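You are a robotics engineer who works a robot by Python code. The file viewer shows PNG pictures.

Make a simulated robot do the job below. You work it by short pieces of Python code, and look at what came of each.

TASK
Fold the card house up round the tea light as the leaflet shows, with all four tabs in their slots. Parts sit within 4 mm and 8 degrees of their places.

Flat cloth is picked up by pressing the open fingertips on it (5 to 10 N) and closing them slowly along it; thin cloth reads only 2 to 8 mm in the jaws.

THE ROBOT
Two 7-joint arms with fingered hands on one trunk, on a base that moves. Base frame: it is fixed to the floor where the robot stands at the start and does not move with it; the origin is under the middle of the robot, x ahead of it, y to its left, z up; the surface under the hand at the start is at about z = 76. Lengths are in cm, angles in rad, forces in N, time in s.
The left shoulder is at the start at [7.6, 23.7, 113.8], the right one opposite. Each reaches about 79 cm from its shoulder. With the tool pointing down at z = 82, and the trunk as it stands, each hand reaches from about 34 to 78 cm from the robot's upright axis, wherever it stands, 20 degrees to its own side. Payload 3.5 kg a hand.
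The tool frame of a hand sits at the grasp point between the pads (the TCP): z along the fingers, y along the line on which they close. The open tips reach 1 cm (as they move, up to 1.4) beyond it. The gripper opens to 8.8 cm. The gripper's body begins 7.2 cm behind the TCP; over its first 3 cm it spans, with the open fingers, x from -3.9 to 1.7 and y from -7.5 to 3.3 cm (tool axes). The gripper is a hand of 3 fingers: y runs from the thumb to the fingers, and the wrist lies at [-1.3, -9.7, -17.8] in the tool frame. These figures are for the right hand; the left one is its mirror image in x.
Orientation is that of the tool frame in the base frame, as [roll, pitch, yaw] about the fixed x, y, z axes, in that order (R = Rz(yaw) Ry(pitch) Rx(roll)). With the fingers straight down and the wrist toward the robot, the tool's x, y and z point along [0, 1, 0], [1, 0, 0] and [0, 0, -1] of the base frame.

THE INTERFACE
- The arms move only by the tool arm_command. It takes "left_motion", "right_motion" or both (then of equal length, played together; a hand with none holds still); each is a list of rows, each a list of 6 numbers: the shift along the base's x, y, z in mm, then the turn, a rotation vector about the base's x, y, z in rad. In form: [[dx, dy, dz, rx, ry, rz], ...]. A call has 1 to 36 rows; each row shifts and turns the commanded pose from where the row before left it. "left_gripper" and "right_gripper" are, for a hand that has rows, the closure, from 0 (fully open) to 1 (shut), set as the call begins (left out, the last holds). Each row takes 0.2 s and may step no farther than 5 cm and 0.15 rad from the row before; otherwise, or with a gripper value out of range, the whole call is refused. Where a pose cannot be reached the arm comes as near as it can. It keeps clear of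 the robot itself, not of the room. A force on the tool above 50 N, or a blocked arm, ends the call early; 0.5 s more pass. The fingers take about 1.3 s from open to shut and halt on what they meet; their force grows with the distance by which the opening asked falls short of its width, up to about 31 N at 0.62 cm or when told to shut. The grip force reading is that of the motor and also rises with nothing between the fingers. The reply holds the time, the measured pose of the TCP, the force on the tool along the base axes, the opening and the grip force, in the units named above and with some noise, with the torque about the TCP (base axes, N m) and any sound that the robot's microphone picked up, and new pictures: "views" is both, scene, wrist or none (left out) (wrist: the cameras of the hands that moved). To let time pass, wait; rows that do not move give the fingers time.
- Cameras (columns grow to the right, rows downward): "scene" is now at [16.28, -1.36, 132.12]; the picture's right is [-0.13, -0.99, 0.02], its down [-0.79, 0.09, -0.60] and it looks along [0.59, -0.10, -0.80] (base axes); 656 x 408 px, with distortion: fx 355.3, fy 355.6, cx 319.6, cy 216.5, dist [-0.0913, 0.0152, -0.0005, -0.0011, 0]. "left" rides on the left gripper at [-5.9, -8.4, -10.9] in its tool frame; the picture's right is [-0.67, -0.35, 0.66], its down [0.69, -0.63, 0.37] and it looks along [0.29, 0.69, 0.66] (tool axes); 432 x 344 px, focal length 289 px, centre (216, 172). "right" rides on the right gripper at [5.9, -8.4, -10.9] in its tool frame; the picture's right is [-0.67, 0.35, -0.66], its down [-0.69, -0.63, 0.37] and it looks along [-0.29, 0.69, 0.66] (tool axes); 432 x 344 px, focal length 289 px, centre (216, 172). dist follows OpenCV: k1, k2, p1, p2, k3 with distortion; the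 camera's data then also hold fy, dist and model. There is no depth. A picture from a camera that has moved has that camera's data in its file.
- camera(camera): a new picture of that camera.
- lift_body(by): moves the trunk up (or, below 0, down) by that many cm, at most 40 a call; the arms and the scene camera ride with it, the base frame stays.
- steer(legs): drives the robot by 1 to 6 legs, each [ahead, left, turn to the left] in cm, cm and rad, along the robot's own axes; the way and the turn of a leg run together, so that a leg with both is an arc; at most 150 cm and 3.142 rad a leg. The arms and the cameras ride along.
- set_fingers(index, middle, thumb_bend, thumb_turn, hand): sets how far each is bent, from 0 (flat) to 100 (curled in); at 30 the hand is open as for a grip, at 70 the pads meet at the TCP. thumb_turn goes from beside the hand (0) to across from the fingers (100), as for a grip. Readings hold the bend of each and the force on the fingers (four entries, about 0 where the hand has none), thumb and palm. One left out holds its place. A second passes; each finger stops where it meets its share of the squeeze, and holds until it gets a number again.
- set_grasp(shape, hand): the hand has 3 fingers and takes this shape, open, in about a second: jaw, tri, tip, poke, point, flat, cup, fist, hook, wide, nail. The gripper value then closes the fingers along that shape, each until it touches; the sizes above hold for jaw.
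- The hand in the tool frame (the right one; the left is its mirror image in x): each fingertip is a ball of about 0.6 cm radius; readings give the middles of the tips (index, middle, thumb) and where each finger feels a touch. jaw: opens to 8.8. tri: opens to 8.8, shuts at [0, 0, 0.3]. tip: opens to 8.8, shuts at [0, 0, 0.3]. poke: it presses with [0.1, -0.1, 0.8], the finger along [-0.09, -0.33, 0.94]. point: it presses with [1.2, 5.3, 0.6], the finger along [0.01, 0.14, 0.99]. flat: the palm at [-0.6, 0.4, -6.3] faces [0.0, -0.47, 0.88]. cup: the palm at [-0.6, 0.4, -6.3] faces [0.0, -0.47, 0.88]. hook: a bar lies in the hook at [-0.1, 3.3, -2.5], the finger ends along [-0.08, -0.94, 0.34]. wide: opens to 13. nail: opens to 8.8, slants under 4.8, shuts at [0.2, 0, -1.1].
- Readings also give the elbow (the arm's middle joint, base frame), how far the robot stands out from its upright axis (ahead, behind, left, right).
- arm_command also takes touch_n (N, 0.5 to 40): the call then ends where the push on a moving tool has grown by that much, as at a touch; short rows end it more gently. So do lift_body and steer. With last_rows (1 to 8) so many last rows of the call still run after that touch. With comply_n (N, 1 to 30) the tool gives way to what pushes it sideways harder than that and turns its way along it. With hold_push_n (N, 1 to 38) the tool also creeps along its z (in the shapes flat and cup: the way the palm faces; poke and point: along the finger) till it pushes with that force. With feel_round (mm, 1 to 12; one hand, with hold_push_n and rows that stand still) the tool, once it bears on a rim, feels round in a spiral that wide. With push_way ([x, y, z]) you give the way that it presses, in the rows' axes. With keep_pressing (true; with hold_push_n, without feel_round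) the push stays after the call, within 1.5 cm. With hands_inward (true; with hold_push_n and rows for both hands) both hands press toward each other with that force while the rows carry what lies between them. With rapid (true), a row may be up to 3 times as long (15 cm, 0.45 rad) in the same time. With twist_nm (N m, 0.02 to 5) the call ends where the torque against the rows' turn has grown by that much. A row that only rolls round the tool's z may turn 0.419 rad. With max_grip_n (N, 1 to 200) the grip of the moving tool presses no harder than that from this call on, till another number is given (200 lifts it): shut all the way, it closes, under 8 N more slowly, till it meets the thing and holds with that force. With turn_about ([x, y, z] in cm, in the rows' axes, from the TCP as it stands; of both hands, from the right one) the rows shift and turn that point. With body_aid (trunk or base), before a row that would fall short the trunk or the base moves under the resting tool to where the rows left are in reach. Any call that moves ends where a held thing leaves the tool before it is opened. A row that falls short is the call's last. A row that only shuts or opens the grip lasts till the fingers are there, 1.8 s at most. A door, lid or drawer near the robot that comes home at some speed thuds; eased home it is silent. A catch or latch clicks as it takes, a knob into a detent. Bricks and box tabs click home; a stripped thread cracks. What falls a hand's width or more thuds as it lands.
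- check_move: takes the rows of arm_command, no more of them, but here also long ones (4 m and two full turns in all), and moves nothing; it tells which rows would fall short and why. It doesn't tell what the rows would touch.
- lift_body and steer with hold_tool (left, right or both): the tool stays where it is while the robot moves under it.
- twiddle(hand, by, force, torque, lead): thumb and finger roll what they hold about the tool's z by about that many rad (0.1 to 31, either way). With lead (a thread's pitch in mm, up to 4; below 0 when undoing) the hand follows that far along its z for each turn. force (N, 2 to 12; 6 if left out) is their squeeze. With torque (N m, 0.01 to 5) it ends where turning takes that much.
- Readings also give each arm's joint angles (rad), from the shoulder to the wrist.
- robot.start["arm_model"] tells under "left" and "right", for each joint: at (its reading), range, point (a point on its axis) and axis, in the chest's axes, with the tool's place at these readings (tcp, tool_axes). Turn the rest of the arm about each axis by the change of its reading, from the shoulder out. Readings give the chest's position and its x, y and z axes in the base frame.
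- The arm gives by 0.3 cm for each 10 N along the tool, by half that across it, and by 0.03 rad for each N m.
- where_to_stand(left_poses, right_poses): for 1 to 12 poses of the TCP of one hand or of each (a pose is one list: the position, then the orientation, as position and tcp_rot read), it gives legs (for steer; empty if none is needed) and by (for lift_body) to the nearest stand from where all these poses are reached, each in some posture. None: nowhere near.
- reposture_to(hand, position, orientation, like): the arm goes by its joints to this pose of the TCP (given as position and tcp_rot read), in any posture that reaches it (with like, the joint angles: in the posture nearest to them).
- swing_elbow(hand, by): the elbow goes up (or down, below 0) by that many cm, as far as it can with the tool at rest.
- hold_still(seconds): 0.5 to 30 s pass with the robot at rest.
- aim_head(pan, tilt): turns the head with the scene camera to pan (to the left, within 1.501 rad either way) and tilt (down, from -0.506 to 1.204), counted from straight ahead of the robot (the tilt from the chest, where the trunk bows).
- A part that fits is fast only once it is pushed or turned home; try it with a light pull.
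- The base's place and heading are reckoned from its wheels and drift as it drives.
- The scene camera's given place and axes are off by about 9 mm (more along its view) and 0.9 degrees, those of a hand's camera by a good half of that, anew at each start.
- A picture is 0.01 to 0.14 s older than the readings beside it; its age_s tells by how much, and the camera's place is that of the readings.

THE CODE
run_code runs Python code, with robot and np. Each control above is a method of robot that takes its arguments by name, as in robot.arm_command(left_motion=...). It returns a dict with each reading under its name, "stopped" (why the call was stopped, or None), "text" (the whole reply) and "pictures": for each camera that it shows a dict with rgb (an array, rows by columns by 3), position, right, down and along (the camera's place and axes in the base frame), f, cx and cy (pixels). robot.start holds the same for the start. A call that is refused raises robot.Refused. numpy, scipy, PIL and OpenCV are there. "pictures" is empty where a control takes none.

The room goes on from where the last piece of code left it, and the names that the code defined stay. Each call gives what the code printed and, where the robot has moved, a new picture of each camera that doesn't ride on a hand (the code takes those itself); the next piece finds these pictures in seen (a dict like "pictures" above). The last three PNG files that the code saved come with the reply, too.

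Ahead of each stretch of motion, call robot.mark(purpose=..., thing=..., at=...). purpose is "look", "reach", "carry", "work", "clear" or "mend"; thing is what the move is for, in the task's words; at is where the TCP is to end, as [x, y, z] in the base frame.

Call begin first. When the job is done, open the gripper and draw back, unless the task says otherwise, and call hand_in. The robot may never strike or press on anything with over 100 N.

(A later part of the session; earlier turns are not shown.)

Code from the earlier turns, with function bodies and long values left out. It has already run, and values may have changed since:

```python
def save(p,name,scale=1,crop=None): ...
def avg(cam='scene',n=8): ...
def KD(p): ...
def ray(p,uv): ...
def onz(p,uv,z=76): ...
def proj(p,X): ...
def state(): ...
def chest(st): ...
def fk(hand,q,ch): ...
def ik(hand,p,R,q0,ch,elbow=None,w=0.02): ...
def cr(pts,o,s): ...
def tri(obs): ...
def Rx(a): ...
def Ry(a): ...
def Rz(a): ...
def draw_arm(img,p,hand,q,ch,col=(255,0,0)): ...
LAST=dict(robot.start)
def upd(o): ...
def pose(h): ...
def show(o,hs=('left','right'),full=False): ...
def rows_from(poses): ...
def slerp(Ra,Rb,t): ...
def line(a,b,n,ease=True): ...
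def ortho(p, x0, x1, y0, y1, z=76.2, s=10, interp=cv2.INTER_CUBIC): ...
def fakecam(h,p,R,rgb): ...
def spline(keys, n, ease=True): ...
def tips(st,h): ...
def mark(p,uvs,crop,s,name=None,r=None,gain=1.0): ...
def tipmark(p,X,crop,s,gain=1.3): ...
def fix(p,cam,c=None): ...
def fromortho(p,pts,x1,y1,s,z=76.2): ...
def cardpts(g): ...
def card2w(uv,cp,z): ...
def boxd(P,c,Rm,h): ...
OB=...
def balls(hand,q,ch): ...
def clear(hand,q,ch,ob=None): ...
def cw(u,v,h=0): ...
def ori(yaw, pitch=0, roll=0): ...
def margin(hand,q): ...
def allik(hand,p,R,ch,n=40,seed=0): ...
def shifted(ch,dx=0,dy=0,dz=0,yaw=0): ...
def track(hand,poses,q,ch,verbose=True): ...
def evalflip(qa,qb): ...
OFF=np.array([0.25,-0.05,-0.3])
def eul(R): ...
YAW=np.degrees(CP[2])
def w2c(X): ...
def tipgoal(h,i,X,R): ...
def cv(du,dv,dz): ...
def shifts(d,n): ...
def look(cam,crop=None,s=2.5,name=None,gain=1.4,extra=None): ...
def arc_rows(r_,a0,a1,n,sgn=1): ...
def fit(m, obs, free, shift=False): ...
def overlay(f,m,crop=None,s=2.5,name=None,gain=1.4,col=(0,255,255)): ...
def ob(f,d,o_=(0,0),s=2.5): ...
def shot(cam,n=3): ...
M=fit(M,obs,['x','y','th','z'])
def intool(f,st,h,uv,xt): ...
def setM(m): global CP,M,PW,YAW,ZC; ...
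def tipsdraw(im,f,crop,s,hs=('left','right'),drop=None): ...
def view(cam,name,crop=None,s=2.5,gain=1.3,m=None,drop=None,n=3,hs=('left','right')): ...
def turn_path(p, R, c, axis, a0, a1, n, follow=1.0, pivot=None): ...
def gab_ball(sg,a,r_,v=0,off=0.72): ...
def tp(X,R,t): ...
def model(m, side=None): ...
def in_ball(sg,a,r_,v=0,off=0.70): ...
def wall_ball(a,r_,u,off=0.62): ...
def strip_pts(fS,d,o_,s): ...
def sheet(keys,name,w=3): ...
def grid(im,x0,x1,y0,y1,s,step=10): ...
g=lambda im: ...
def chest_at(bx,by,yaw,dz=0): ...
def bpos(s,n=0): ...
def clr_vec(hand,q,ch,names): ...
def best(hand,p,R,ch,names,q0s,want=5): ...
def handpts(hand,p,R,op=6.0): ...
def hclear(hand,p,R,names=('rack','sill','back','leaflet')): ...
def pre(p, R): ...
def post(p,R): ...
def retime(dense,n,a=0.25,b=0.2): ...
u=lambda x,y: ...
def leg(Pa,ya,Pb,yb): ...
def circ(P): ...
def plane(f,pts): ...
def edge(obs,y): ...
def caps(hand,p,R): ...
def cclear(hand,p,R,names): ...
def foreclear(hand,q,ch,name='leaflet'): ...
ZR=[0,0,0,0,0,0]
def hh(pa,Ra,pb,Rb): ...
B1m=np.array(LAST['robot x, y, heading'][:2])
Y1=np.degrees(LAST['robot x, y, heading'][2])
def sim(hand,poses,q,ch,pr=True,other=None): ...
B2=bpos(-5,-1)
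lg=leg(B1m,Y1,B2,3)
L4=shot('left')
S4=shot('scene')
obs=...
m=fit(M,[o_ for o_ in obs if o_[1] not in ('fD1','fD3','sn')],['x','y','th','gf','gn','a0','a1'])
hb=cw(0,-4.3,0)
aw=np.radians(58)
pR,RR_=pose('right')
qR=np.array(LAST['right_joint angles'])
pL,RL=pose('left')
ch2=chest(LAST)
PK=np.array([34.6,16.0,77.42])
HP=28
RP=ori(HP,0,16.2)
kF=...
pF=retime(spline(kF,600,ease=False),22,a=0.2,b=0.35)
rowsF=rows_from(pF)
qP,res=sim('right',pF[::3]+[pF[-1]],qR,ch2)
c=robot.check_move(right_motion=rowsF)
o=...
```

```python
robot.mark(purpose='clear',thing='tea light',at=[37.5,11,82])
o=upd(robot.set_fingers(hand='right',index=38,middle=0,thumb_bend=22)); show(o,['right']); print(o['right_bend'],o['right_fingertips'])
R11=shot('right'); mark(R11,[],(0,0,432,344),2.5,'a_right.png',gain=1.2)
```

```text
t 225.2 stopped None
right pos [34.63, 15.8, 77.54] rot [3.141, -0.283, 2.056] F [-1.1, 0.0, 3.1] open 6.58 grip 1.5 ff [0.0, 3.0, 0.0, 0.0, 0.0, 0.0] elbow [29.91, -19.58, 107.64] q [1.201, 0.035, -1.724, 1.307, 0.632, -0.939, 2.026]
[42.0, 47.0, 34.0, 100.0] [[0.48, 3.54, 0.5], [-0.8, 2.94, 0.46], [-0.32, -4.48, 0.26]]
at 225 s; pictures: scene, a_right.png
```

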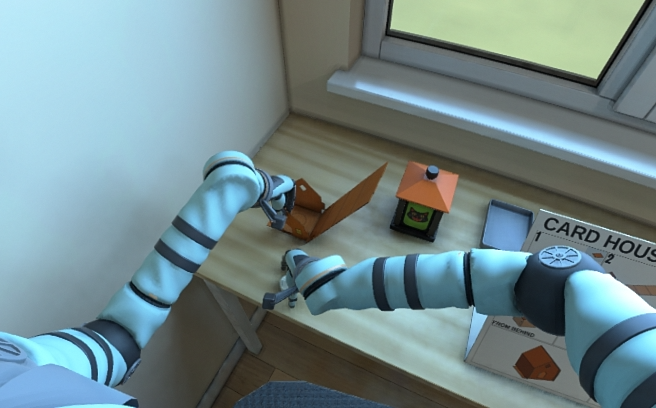

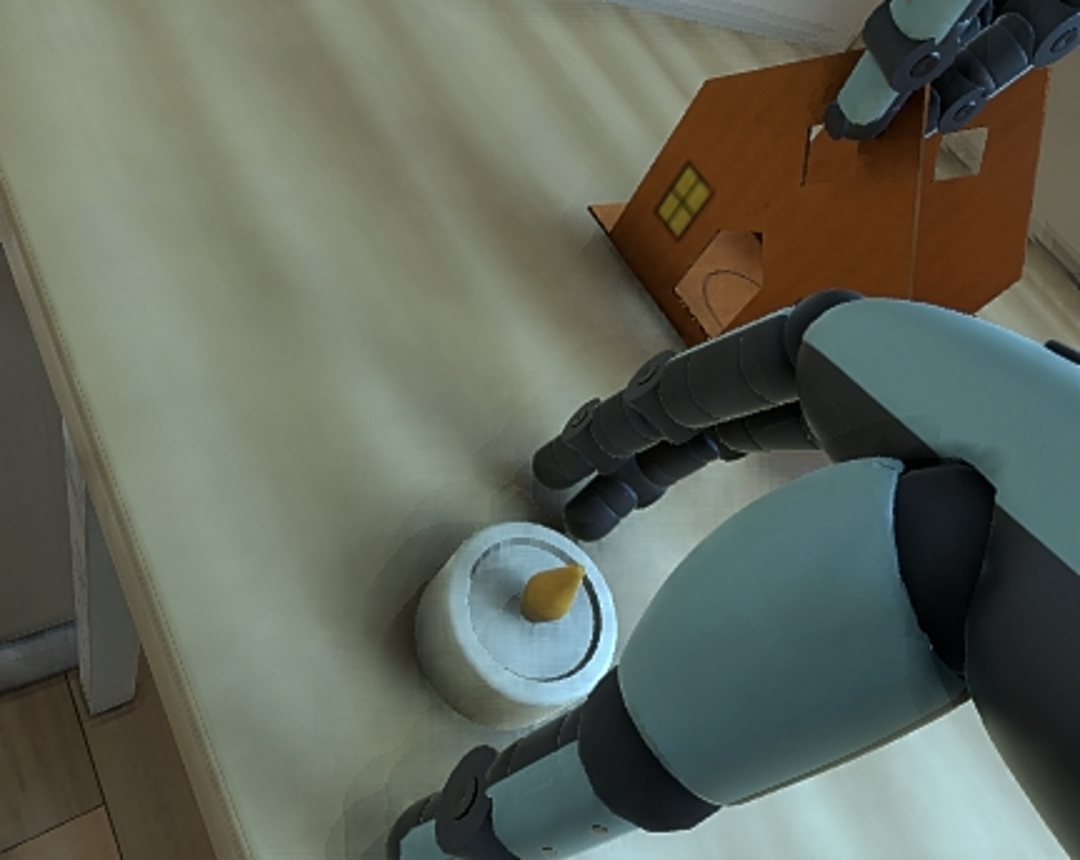

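```python
rim=cr([(528,521),(590,552),(618,630),(590,695),(535,705),(470,675),(449,600),(470,545)],(0,0),2.5)
print('tea light',circ(onz(R11,rim,77.8)))
TLP=np.r_[circ(onz(R11,rim,77.8))[0],76.03]
def frame(y,phi):
    y=np.array(y,float); y/=np.linalg.norm(y); s_,c_=np.sin(np.radians(phi)),np.cos(np.radians(phi))
    z=np.array([s_,-(y[0]*s_-y[2]*c_)/y[1],-c_]); z/=np.linalg.norm(z); return np.stack([np.cross(y,z),y,z],1)
RCc=frame([-0.19,0.963,-0.19],64); RC=Rz(YAW)@RCc
TI=np.array([0.5,4.0,0.4]); TM=np.array([-0.87,9.04,-1.76]); TT_=np.array([-0.3,-6.0,-0.2])
pCl=cw(-3.7,-0.3,2.5)-RC@TI; pPre=pCl+cv(-3.6,0.0,0.5)
print('clamp tcp',pCl.round(2),eul(RC),'tips card',w2c(pCl+np.array([TI,TM,TT_])@RC.T).round(2))
pR,RR_=pose('right'); qR=np.array(LAST['right_joint angles']); pL,RL=pose('left')
kG=[(pR,RR_),(pR+[0.2,-0.4,3.2],RR_),(np.array([36.8,12.8,82.5]),slerp(RR_,RC,0.35)),(np.array([39.8,13.8,81.5]),slerp(RR_,RC,0.75)),(pPre,RC)]
pG=retime(spline(kG,500,ease=False),24,a=0.2,b=0.2); rowsG=rows_from(pG)
print(np.linalg.norm(np.array(rowsG)[:,:3],axis=1).round(0),np.linalg.norm(np.array(rowsG)[:,3:],axis=1).max())
def tld(X,r_=0.7):
    X=np.atleast_2d(X); d=np.hypot(*(X[:,:2]-TLP[:2]).T); z=X[:,2]-76.03
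    return np.minimum(np.hypot(np.maximum(d-1.8,0),np.maximum(z-1.8,0)),np.hypot(np.maximum(d-0.45,0),np.maximum(z-3.6,0)))-r_
q=qR
for p_,R_ in pG[::2]+[(pCl,RC)]:
    q,e=ik('right',p_-OFF,R_,q,ch2); T=p_+np.array([TI,TM,TT_,[-0.8,2.94,0.46],[0,-5,-4]])@R_.T
    print(p_.round(1),q.round(2),round(e,1),fk('right',q,ch2)[2][3].round(0),'u',w2c(T)[:3,0].round(1),'TL',tld(T).min().round(1),'strip',(boxd(T,*OB['strip']).min()-0.7).round(1),hh(p_,R_,pL,RL),cclear('right',p_,R_,('table',)))
print(robot.check_move(right_motion=rowsG+rows_from([(pPre,RC),(pCl,RC)]))['text'])
```

```text
tea light (array([34.349, 15.79 ]), np.float64(1.7978710858827063))
clamp tcp [46.23 16.42 80.12] [-2.731029277054517, 1.0745331496789468, -2.6693143325914765] tips card [[-3.7  -0.3   2.5 ]
 [-6.04  4.71  3.69]
 [-2.01 -9.78  5.37]]
[ 5. 10. 12.  7.  7.  7.  7.  6.  5.  4.  4.  4.  5.  5.  5.  5.  5.  6.  6.  7.  8.  6.  5.  3.] 0.1308834167709579
[34.6 15.8 77.5] [ 1.2   0.04 -1.72  1.31  0.64 -0.94  2.03] 0.0 [ 30. -20. 108.] u [-11.6  -6.3 -19.5] TL 0.8 strip 3.0 (3.8, 'flange', 'cam') {'table': (6.3, 'knuck')}
[34.7 15.7 79.1] [ 1.23  0.06 -1.71  1.37  0.67 -0.98  2.03] 0.0 [ 31. -20. 108.] u [-11.5  -6.2 -19.4] TL 0.9 strip 3.6 (2.9, 'flange', 'cam') {'table': (7.8, 'knuck')}
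[34.9 15.3 81. ] [ 1.27  0.1  -1.69  1.44  0.71 -1.02  2.04] 0.0 [ 31. -21. 110.] u [-11.3  -6.  -19.1] TL 2.3 strip 4.2 (2.2, 'flange', 'cam') {'table': (9.7, 'knuck')}
[35.4 14.3 81.8] [ 1.32  0.11 -1.72  1.49  0.71 -1.06  1.99] 0.0 [ 32. -21. 111.] u [-10.9  -5.9 -18.3] TL 3.2 strip 4.8 (2.3, 'flange', 'cam') {'table': (10.8, 'base')}
[36.  13.3 82.3] [ 1.39  0.11 -1.78  1.52  0.69 -1.11  1.9 ] 0.0 [ 33. -20. 113.] u [-10.6  -6.4 -16.8] TL 4.1 strip 5.0 (2.5, 'flange', 'cam') {'table': (11.4, 'base')}
[36.7 12.8 82.5] [ 1.44  0.08 -1.85  1.53  0.65 -1.15  1.8 ] 0.0 [ 33. -19. 114.] u [-10.4  -7.1 -15.3] TL 4.4 strip 4.5 (2.4, 'knuck', 'cam') {'table': (11.5, 'base')}
[37.5 12.9 82.4] [ 1.49  0.04 -1.92  1.51  0.61 -1.16  1.71] 0.0 [ 32. -17. 115.] u [-10.1  -7.8 -13.7] TL 4.5 strip 4.2 (2.6, 'base', 'cam') {'table': (11.2, 'base')}
[38.4 13.2 82.1] [ 1.52 -0.01 -1.99  1.47  0.56 -1.16  1.62] 0.0 [ 32. -16. 115.] u [ -9.8  -8.5 -12.1] TL 4.7 strip 4.0 (2.6, 'flange', 'cam') {'table': (9.7, 'cam')}
[39.3 13.6 81.7] [ 1.55 -0.07 -2.07  1.41  0.5  -1.15  1.53] 0.0 [ 31. -14. 116.] u [ -9.4  -9.1 -10.4] TL 4.7 strip 3.8 (2.8, 'flange', 'cam') {'table': (7.6, 'cam')}
[40.2 14.1 81.4] [ 1.57 -0.12 -2.14  1.36  0.45 -1.12  1.45] 0.0 [ 30. -13. 116.] u [-8.9 -9.5 -8.9] TL 4.9 strip 3.6 (3.0, 'flange', 'cam') {'table': (5.9, 'cam')}
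[41.2 15.  81.1] [ 1.58 -0.18 -2.21  1.28  0.41 -1.08  1.37] 0.0 [ 29. -12. 115.] u [-8.3 -9.7 -7.4] TL 5.5 strip 3.5 (3.0, 'flange', 'cam') {'table': (4.7, 'cam')}
[42.1 16.1 80.8] [ 1.58 -0.24 -2.27  1.19  0.37 -1.03  1.3 ] 0.0 [ 28. -11. 115.] u [-7.6 -9.7 -6.2] TL 6.4 strip 1.8 (3.0, 'flange', 'cam') {'table': (3.9, 'cam')}
[42.6 16.7 80.6] [ 1.57 -0.27 -2.31  1.13  0.34 -1.    1.26] 0.0 [ 28. -10. 115.] u [-7.3 -9.6 -5.6] TL 6.4 strip 0.9 (3.0, 'flange', 'cam') {'table': (3.5, 'cam')}
[46.2 16.4 80.1] [ 1.54 -0.26 -2.35  1.    0.27 -0.85  1.26] 0.0 [ 28. -10. 114.] u [-3.7 -6.  -2. ] TL 8.7 strip 0.4 (3.1, 'flange', 'cam') {'table': (3.0, 'cam')}
every row is in reach
right fingertips at the last pose, as now bent (base frame): [[46.1, 19.8, 78.6], [46.7, 19.6, 79.8], [47.0, 12.2, 81.0]]
at 225 s; pictures: scene
```

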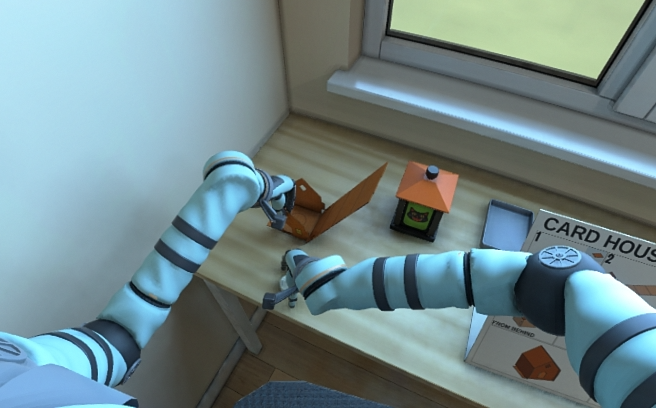

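```python
RCc=frame([-0.19,0.975,-0.11],62); RC=Rz(YAW)@RCc
pCl=cw(-3.7,-0.3,2.55)-RC@TI; pPre=pCl+cv(-4.0,0.0,0.4)
kG=[(pR,RR_),(pR+[0.2,-0.4,3.2],RR_),(np.array([36.8,12.8,82.5]),slerp(RR_,RC,0.35)),(np.array([39.8,13.8,81.5]),slerp(RR_,RC,0.75)),(pPre,RC)]
pG=retime(spline(kG,500,ease=False),24,a=0.2,b=0.2); rowsG=rows_from(pG)
print(np.linalg.norm(np.array(rowsG)[:,3:],axis=1).max(),min(hh(p_,R_,pL,RL) for p_,R_ in pG),cclear('right',pCl,RC,('table',)))
c=robot.check_move(right_motion=rowsG); print(c['text'])
if 'every row is in reach' in c['text']:
    robot.mark(purpose='reach',thing='side wall of the card house',at=[float(a) for a in pCl])
    o=upd(robot.arm_command(right_motion=rowsG,max_grip_n=200)); show(o); print(o['right_bend'],o['right_fingertips'],pPre)
    R12=view('right','a_right.png'); L5=view('left','a_left.png')
```

```text
0.12652837121191024 (2.2, 'flange', 'cam') {'table': (2.3, 'cam')}
every row is in reach
right fingertips at the last pose, as now bent (base frame): [[42.1, 20.1, 79.0], [42.7, 19.8, 80.2], [43.0, 12.3, 80.8]]
t 230.4 stopped None
left pos [45.54, 20.59, 84.67] rot [3.14, 0.002, 1.423] F [-0.3, -0.2, 2.0] open 0.0 grip 10.6 ff [6.2, 2.6, 0.0, 0.0, 9.0, 0.0] elbow [9.16, 30.29, 94.68] q [0.274, 0.394, -0.18, 1.854, 0.81, -1.555, 0.616]
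right pos [42.31, 16.82, 80.07] rot [-2.895, 1.072, -2.821] F [0.0, 0.0, -0.3] open 8.22 grip 0.1 ff [0.0, 0.0, 0.0, 0.0, 0.0, 0.0] elbow [28.75, -16.41, 108.21] q [1.269, -0.087, -1.937, 1.152, 0.065, -0.976, 0.925]
  | right joints allow a turn about the tool's z of: [0.873, -0.524]
[38.0, 0.0, 11.0, 100.0] [[0.49, 4.06, 0.33], [-0.88, 8.87, -1.72], [-0.39, -5.54, -0.09]] [42.267 16.675 80.266]
at 230 s; pictures: scene, a_right.png, a_left.png
```

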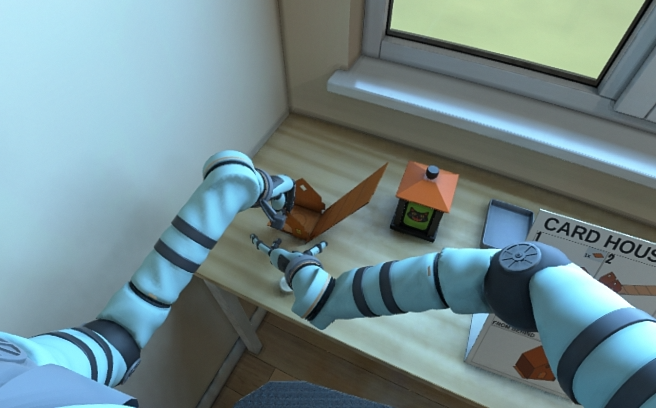

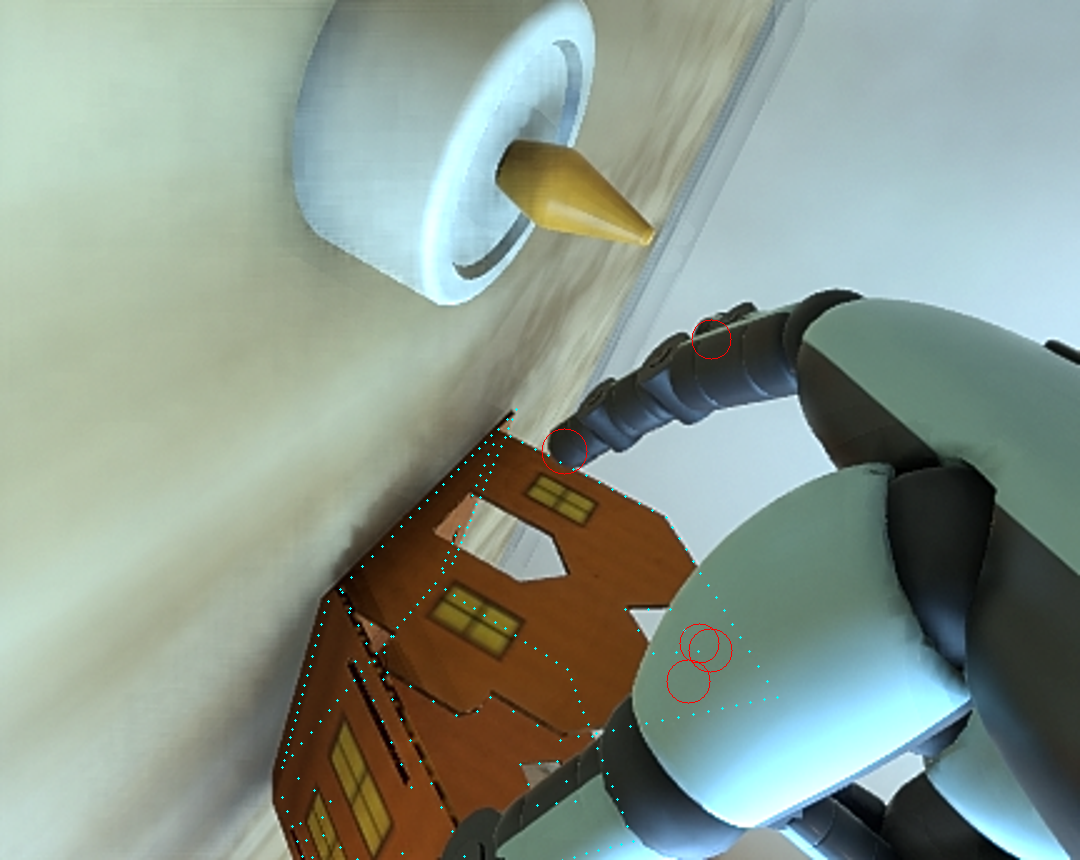

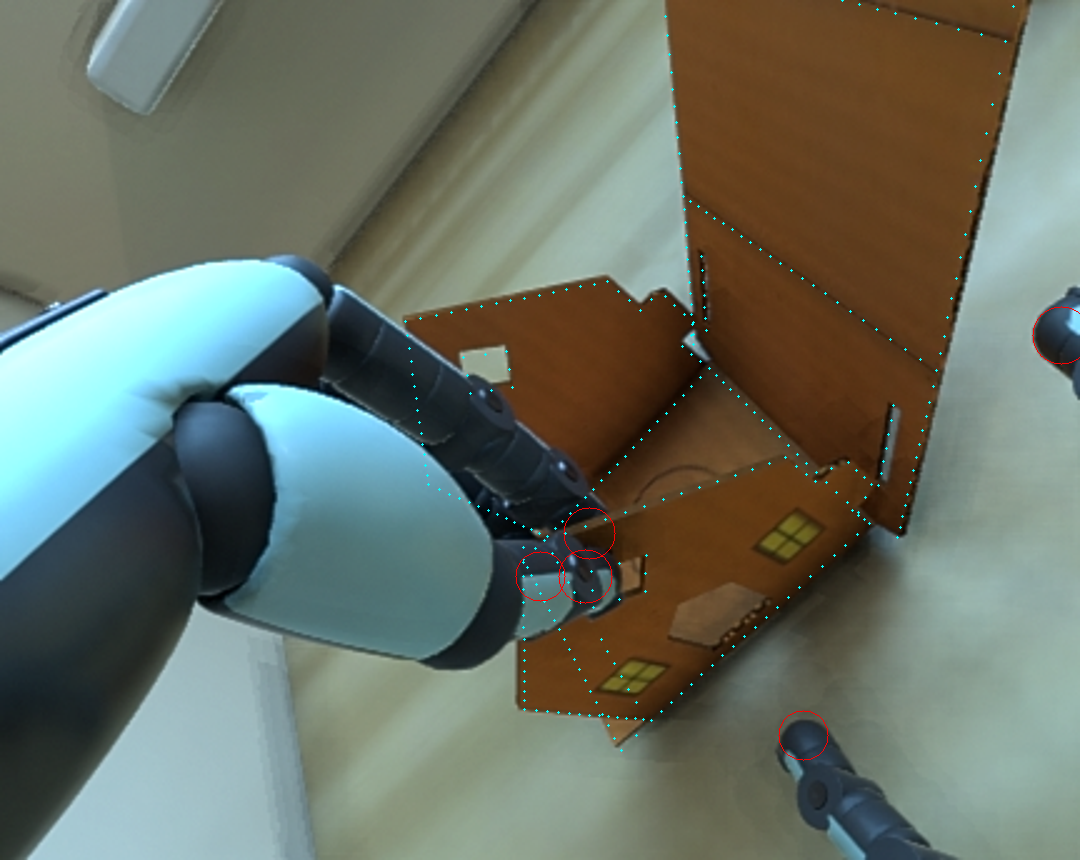

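```python
mark(R12,[],(100,150,290,344),5.5,'a.png',gain=1.6); mark(L5,[],(200,90,400,320),5,'b.png',gain=1.6);
```

```text
at 230 s; pictures: a.png, b.png
```

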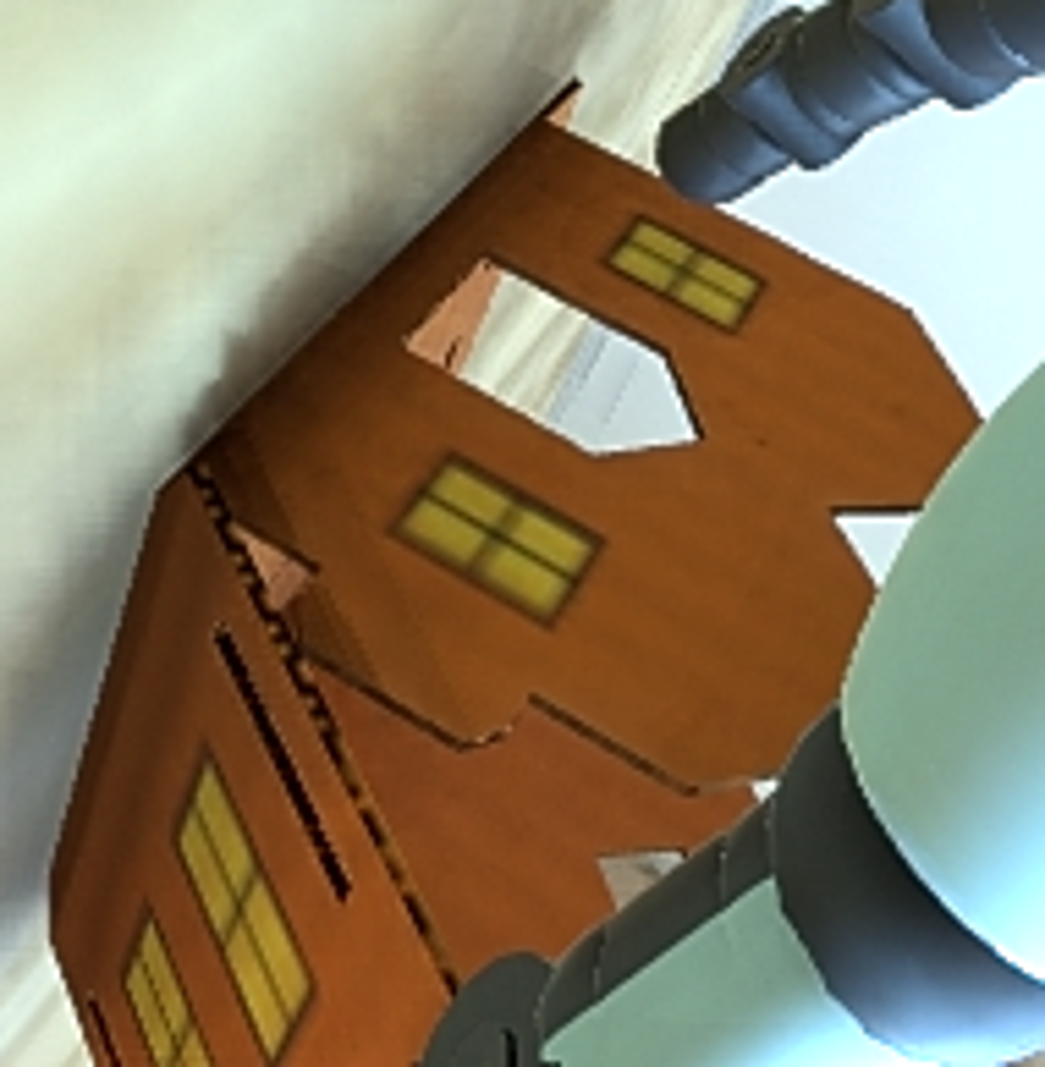

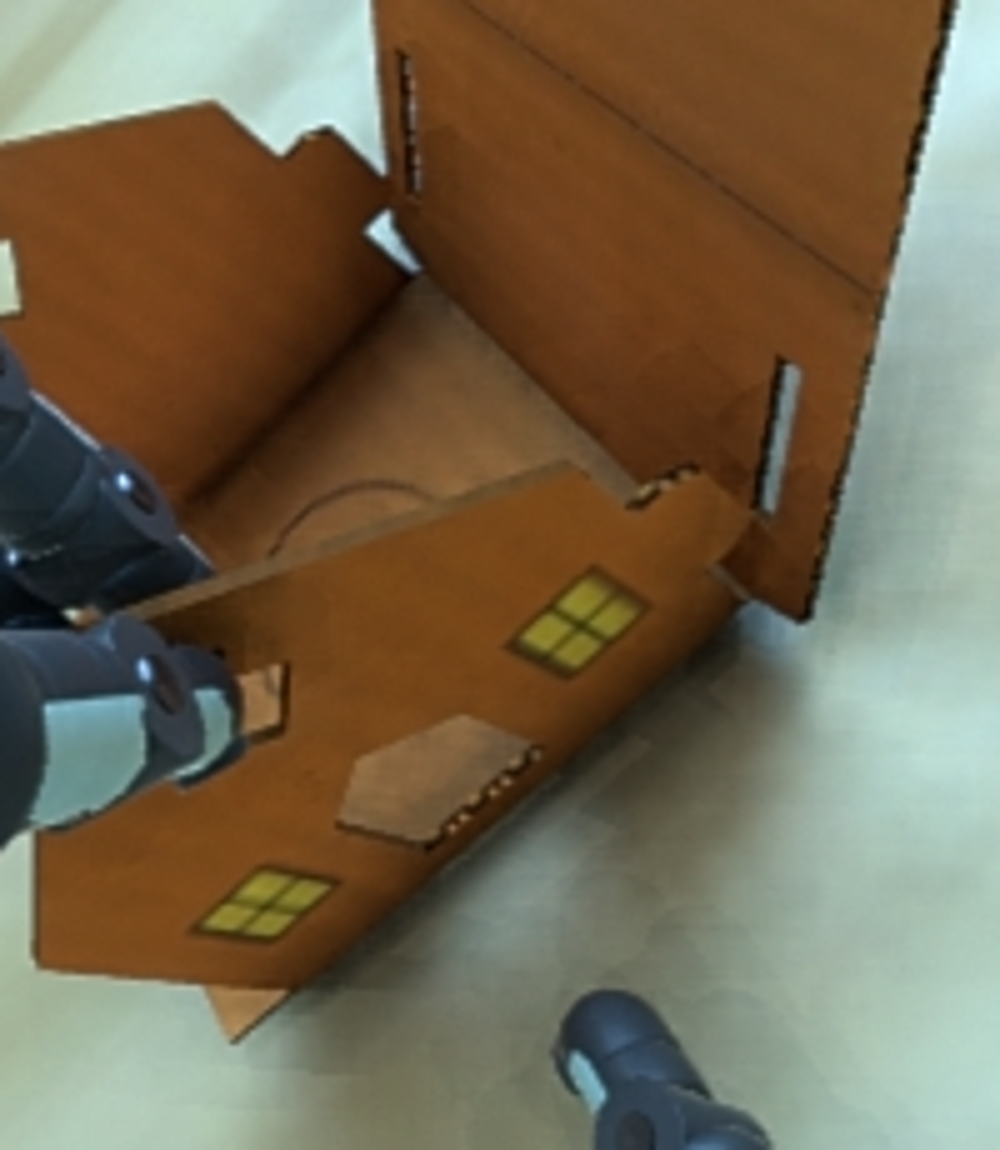

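```python
A_={'dBL':((483,255),(429,851)),'dBR':((403,345),(545,751)),'dTR':((594,457),(462,714)),'dA':((705,437),(357,763)),'dTL':((668,352),(335,826)),
'neL':((912,308),(37,967)),'neR':((686,796),(582,471)),'nT5':((528,700),(636,509)),'nT3':((462,750),(701,471)),'nT0':((312,573),(712,566)),'fln':((578,84),(233,1043)),
'Sn1':((343,897),(791,366)),'Sn0':((222,628),(766,516)),'w0':((598,543),(594,566)),'w1':((553,626),(594,566)),'D0':((832,513),(285,735))}
for k,(a,b) in A_.items():
    X,e=tri([(R12,cr([a],(100,150),5.5)[0]),(L5,cr([b],(200,90),5)[0])]); print(k,w2c(X)[0].round(2),np.abs(e).max())
obs=ob(R12,{k:A_[k][0] for k in ('neL','neR','nT5','nT3','nT0','fln','Sn1','Sn0')},(100,150),5.5)+ob(L5,{**{k:A_[k][1] for k in ('neL','neR','nT5','nT3','nT0','fln','Sn1','Sn0')},'feR':(214,102),'fT5':(283,159),'fT3':(328,131),'fT0':(365,232),'Sf1':(406,52),'Sf0':(415,197),'c1n':(880,298)},(200,90),5)+ob(L5,{'ft':(405,317)})
m=fit(M,obs,['x','y','z','th','gf','gn','a0'])
print(w2c(tips(LAST,'right')).round(2))
```

```text
dBL [-3.96  1.15  0.68] 0.2
dBR [-4.07 -1.02  0.75] 0.3
dTR [-4.21 -1.05  3.32] 0.2
dA [-4.25  0.11  4.27] 0.2
dTL [-4.16  1.14  3.34] 0.2
neL [-4.18  4.44  5.8 ] 0.4
neR [-4.45 -4.27  5.83] 0.3
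nT5 [-4.28 -4.27  4.12] 1.1
nT3 [-4.31 -5.08  3.84] 0.6
nT0 [-4.19 -4.32  1.68] 0.8
fln [-3.74  5.72 -0.1 ] 0.5
Sn1 [-3.99 -6.62  3.63] 0.0
Sn0 [-3.99 -5.22  1.31] 0.7
w0 [-4.75 -3.17  4.04] 9.4
w1 [-4.35 -3.47  3.95] 1.3
D0 [-4.34  0.06  5.97] 0.1
{'x': 49.76, 'y': 20.12, 'z': 76.23, 'th': -5.86, 'gf': 87.99, 'gn': 86.69, 'a0': 57.29} res [ 0.   1.  -0.3  0.4  0.1  0.7 -1.5 -0.9  0.3  0.2  0.7 -0.1  1.1  1.9  1.3  0.6  2.4 -0.3 -1.  -0.  -0.2  1.5 -0.2  1.4 -1.2  1.2  1.  -0.5  0.1 -1.1 -1.6
  0.9  0.5  0.2  0.   0.4  1.   0.8  0.8  0.7  1.1  1.1  0.5  1.5 -0.3 -1.3  0.2 -1.5]
[[-7.73 -0.1   2.76]
 [-9.84  4.61  4.35]
 [-5.9  -9.35  4.85]]
at 230 s; pictures: none, as the robot has not moved
```

```python
d=cw(-4.25,-0.15,2.45)-tips(LAST,'right')[0]; print(d)
pR,RR_=pose('right'); pD=line((pR,RR_),(pR+d,RR_),10)
robot.mark(purpose='reach',thing='side wall of the card house',at=[float(a) for a in pR+d])
o=upd(robot.arm_command(right_motion=rows_from(pD),left_motion=shifts(cv(0.45,0,0),5)+[ZR]*5,touch_n=3)); show(o); print(w2c(tips(LAST,'right')).round(2))
R13=view('right','a_right.png',(100,150,290,344),5.5,1.6,m=m); L6=view('left','a_left.png',(150,70,432,320),4,1.6,m=m)
```

```text
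[ 3.463 -0.351 -0.313]
t 232.8 stopped None
left pos [45.99, 20.36, 84.41] rot [3.14, 0.002, 1.423] F [-0.1, -0.4, 0.7] open 0.0 grip 10.4 ff [5.8, 2.7, 0.1, 0.1, 8.9, 0.1] elbow [9.64, 30.28, 94.62] q [0.288, 0.393, -0.18, 1.838, 0.81, -1.552, 0.614]
right pos [45.7, 16.42, 79.84] rot [-2.898, 1.07, -2.823] F [-0.3, -0.6, -0.2] open 8.22 grip 0.1 ff [0.0, 0.0, 0.0, 0.1, 0.0, 0.0] elbow [27.38, -18.62, 104.57] q [1.094, -0.045, -1.672, 1.037, -0.105, -0.777, 0.611]
  | left joints allow a turn about the tool's z of: [4.712, -1.222]
  | right joints allow a turn about the tool's z of: [0.698, -0.698]
[[-4.32 -0.2   2.54]
 [-6.43  4.51  4.14]
 [-2.48 -9.45  4.62]]
at 233 s; pictures: scene, a_right.png, a_left.png
```

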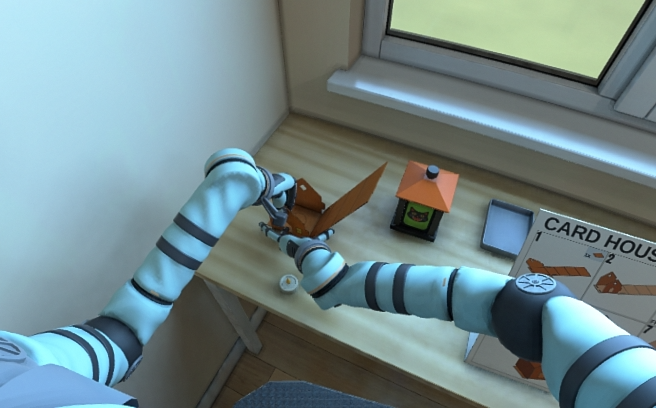

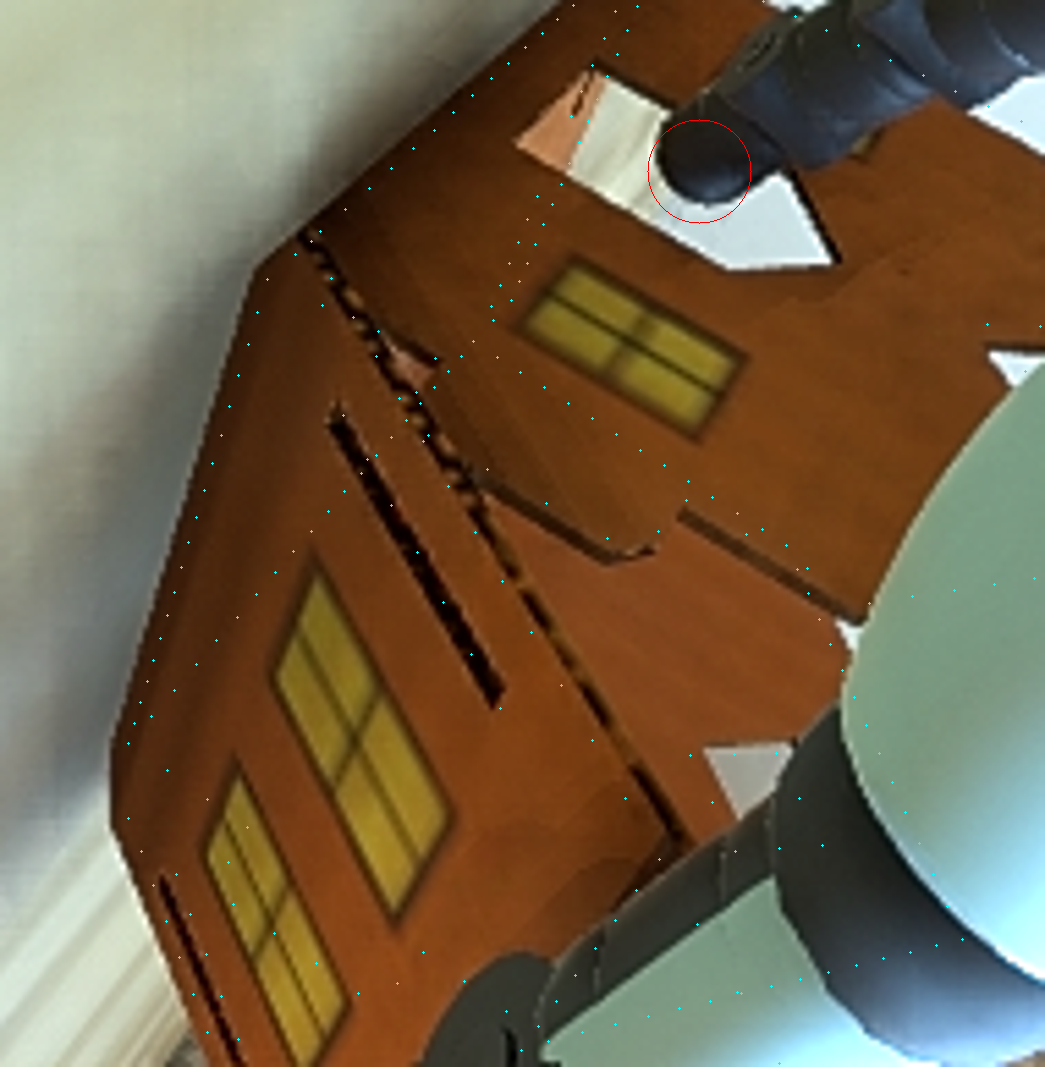

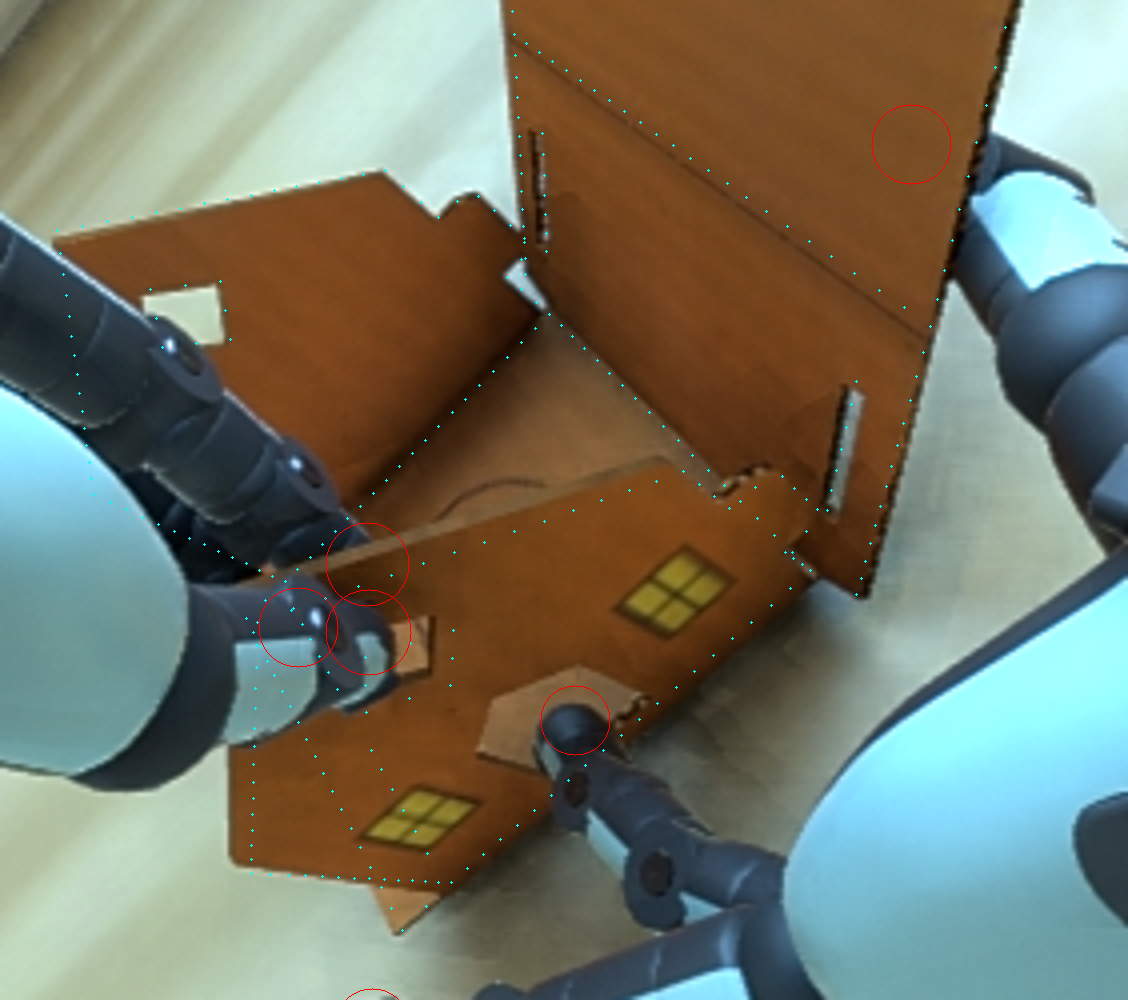

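```python
B_={'dBL':((595,60),None),'dBR':((513,145),(651,701)),'dTR':((727,270),(576,665)),'dA':((841,266),(490,706)),'idx':((706,153),(574,737)),'neR':((857,626),(668,463)),'nT5':((679,516),(722,499)),'nT3':((604,566),(772,470)),'Sn1':((497,702),(855,391)),'Sn0':((333,412),(834,521)),'D0':((985,349),(431,672))}
obsL=ob(L6,{'neR':(668,463),'nT5':(722,499),'nT3':(772,470),'Sn1':(855,391),'Sn0':(834,521),'neL':(232,861),'fln':(396,934),'feR':(381,171),'ft':(52,241),'fT5':(438,218),'fT3':(474,194),'fT0':(503,274),'Sf1':(536,131),'Sf0':(545,245),'c1n':(926,347),'c1f':(512,39)},(150,70),4)
m=fit(m,obsL,['x','y','th','gf','gn','a0'])
m2=fit(m,ob(R13,{k:B_[k][0] for k in ('neR','nT5','nT3','Sn1','Sn0')},(100,150),5.5)+ob(R13,{'nD0':(985,349),'nT0':(433,366),'Sf0':(163,878)},(100,150),5.5),['x','y','z','gn','a0'])
setM(m)
for k,(a,b) in B_.items():
    if b is None: continue
    X,e=tri([(R13,cr([a],(100,150),5.5)[0]),(L6,cr([b],(150,70),4)[0])]); print(k,w2c(X)[0].round(2),np.abs(e).max())
print(w2c(tips(LAST,'right')).round(2))
```

```text
{'x': 49.7, 'y': 20.18, 'th': -6.18, 'gf': 87.62, 'gn': 89.93, 'a0': 58.2} res [-0.5 -0.1 -1.2  1.2 -0.3  1.  -0.5 -0.1 -2.  -0.9  1.9 -0.7  1.  -0.   0.9  0.3  1.  -2.4  0.1  0.3  1.3  1.1  1.2  1.4  1.2  1.7  0.3  2.6 -0.3 -2.2 -0.2
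  0. ]
{'x': 49.5, 'y': 19.94, 'z': 76.25, 'gn': 90.48, 'a0': 56.95} res [ 0.3  0.9  0.1  0.4 -0.7 -1.9  0.1  1.5  1.1 -0.4 -1.3 -0.4 -0.4 -0.8  0.7  0.7]
dBR [-4.05 -1.06  0.77] 0.9
dTR [-4.03 -1.04  3.34] 0.5
dA [-4.05  0.12  4.31] 1.7
idx [-4.49 -0.1   2.51] 0.3
neR [-4.07 -4.3   5.86] 1.1
nT5 [-4.07 -4.35  4.16] 0.2
nT3 [-4.03 -5.14  3.83] 1.5
Sn1 [-3.91 -6.66  3.68] 1.4
Sn0 [-3.99 -5.22  1.28] 1.9
D0 [-4.07 -0.    6.04] 0.6
[[-4.35 -0.28  2.56]
 [-6.54  4.39  4.16]
 [-2.32 -9.48  4.63]]
at 233 s; pictures: none, as the robot has not moved
```

```python
d=cv(0.8,-0.25,-0.1)
robot.mark(purpose='reach',thing='side wall of the card house',at=[float(a) for a in pose('right')[0]+d])
o=upd(robot.arm_command(right_motion=shifts(d,5),touch_n=2.5)); show(o); print(w2c(tips(LAST,'right')).round(2))
R14=view('right','a_right.png',(100,130,290,344),5,1.6); L7=view('left','a_left.png',(150,70,432,320),4,1.6)
```

```text
t 234.1 stopped None
left pos [45.99, 20.36, 84.4] rot [3.14, 0.002, 1.423] F [0.4, 0.2, 1.4] open 0.0 grip 9.7 ff [5.7, 3.1, 0.1, 0.0, 9.2, 0.0] elbow [9.46, 30.49, 94.7] q [0.286, 0.393, -0.182, 1.836, 0.808, -1.55, 0.613]
right pos [46.43, 15.97, 79.68] rot [-2.898, 1.07, -2.823] F [-0.6, -0.4, -0.3] open 8.22 grip 0.0 ff [0.0, 0.1, 0.0, 0.0, 0.0, 0.0] elbow [27.34, -19.16, 103.85] q [1.061, -0.037, -1.623, 1.018, -0.141, -0.737, 0.555]
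  | right joints allow a turn about the tool's z of: [0.698, -0.698]
[[-3.57 -0.65  2.4 ]
 [-5.77  4.02  4.  ]
 [-1.55 -9.85  4.47]]
at 234 s; pictures: scene, a_right.png, a_left.png
```

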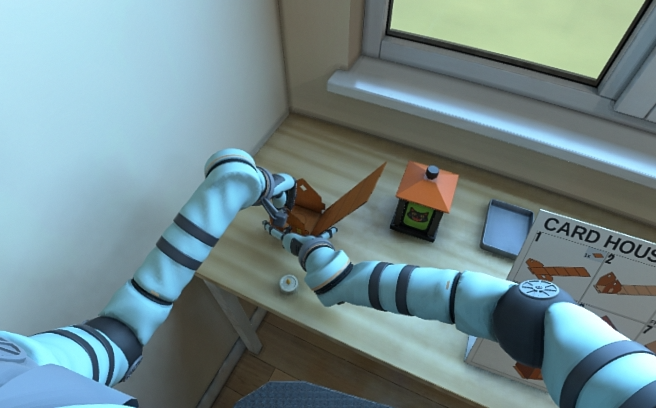

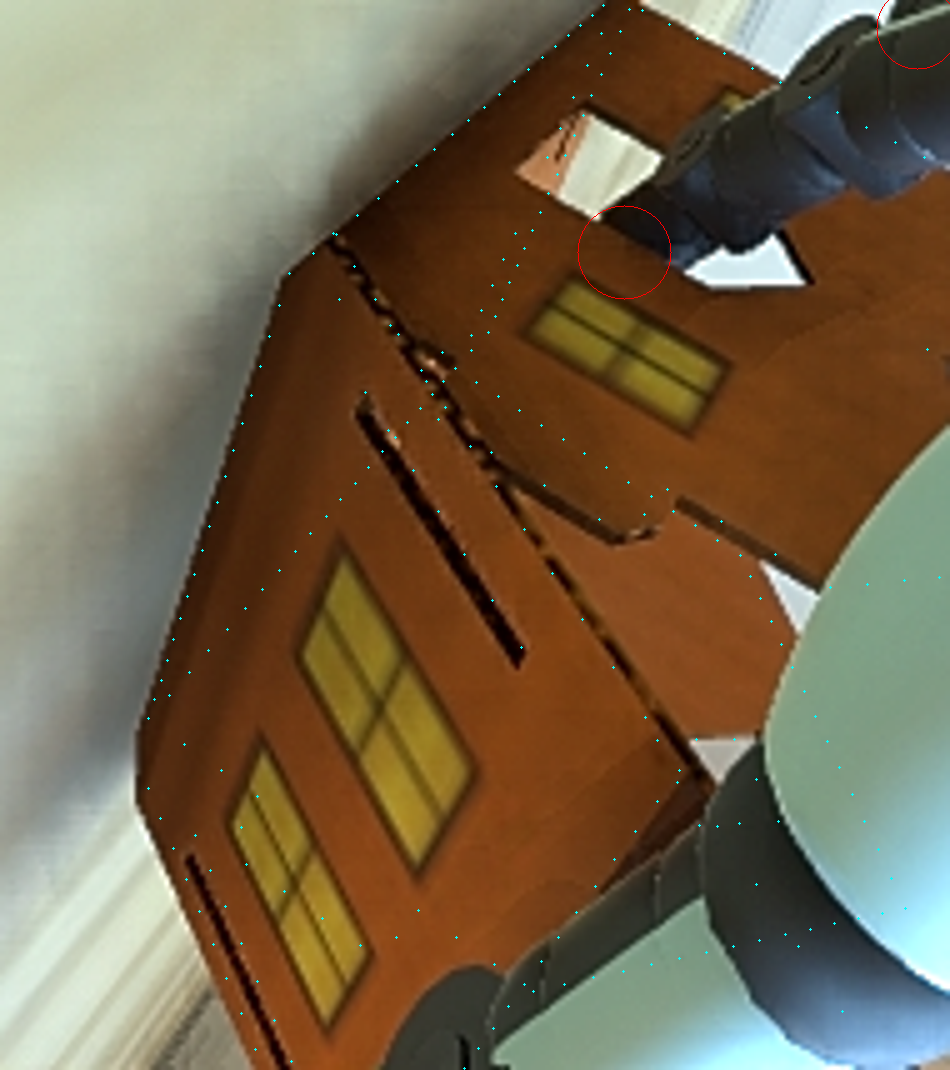

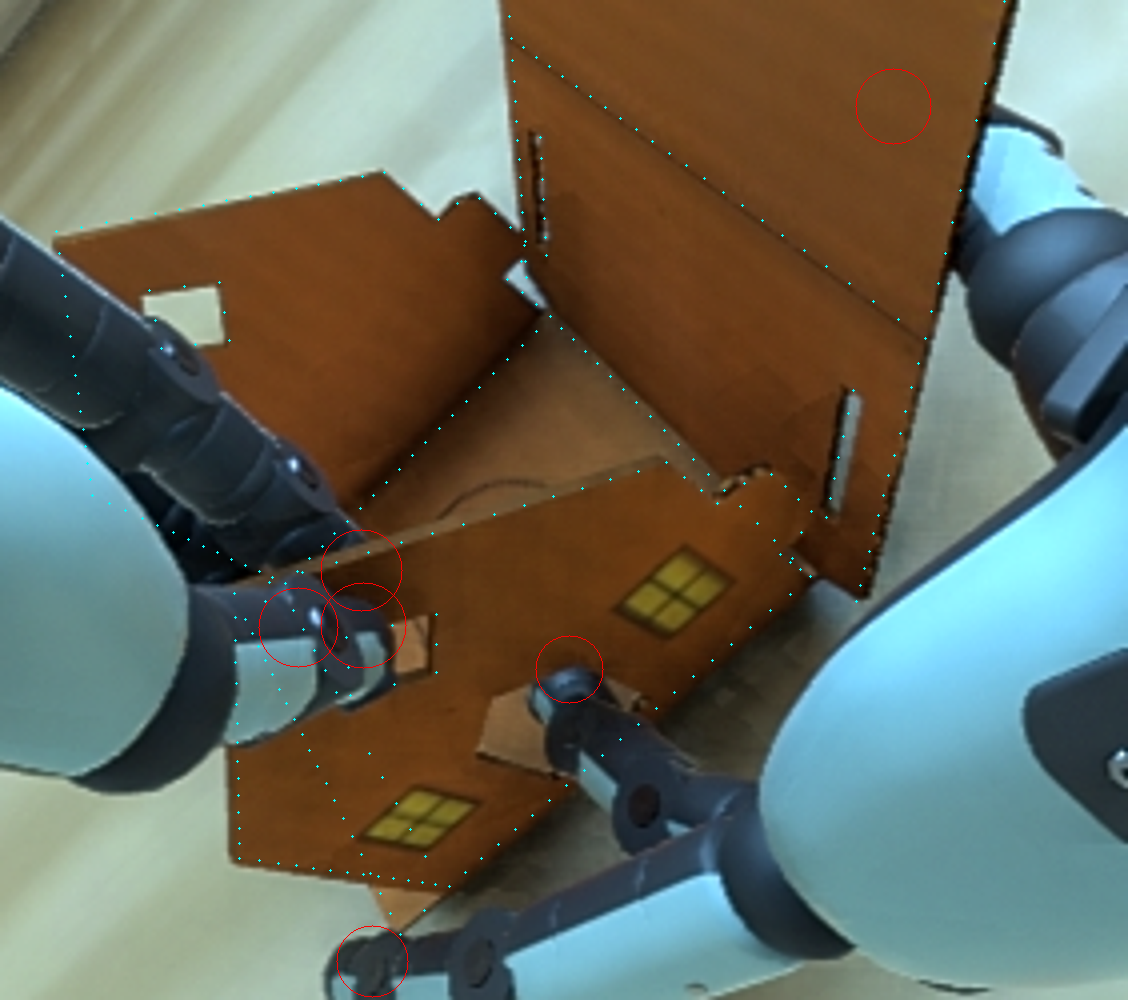

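```python
robot.mark(purpose='work',thing='side wall of the card house',at=[float(a) for a in pose('right')[0]])
o=upd(robot.arm_command(right_motion=[ZR],max_grip_n=5))
o=upd(robot.set_fingers(hand='right',thumb_bend=65)); show(o); print(o['right_bend'],o['right_fingertips'],o.get('right_touch')); print(w2c(tips(LAST,'right')).round(2))
R15=shot('right'); mark(R15,[],(70,110,290,344),4.5,'a_right.png',gain=1.6); L8=shot('left'); mark(L8,[],(150,50,432,320),4,'a_left.png',gain=1.6);
```

```text
t 235.7 stopped None
left pos [45.99, 20.37, 84.4] rot [3.14, 0.002, 1.423] F [-0.3, -0.7, 1.3] open 0.0 grip 9.7 ff [5.6, 3.2, 0.1, 0.0, 9.1, 0.0] elbow [9.46, 30.49, 94.7] q [0.286, 0.393, -0.182, 1.836, 0.808, -1.55, 0.613]
right pos [46.4, 15.99, 79.68] rot [-2.898, 1.07, -2.823] F [-0.3, -0.1, 0.6] open 6.21 grip 0.1 ff [0.1, 0.0, 0.0, 0.1, 0.1, 0.0] elbow [27.34, -19.16, 103.85] q [1.061, -0.037, -1.623, 1.018, -0.141, -0.737, 0.555]
[38.0, 0.0, 33.0, 100.0] [[0.49, 4.06, 0.33], [-0.91, 8.93, -1.65], [-0.22, -3.51, 0.4]] None
[[-3.6  -0.63  2.4 ]
 [-5.74  4.11  3.98]
 [-1.65 -7.83  3.86]]
at 236 s; pictures: scene, a_right.png, a_left.png
```

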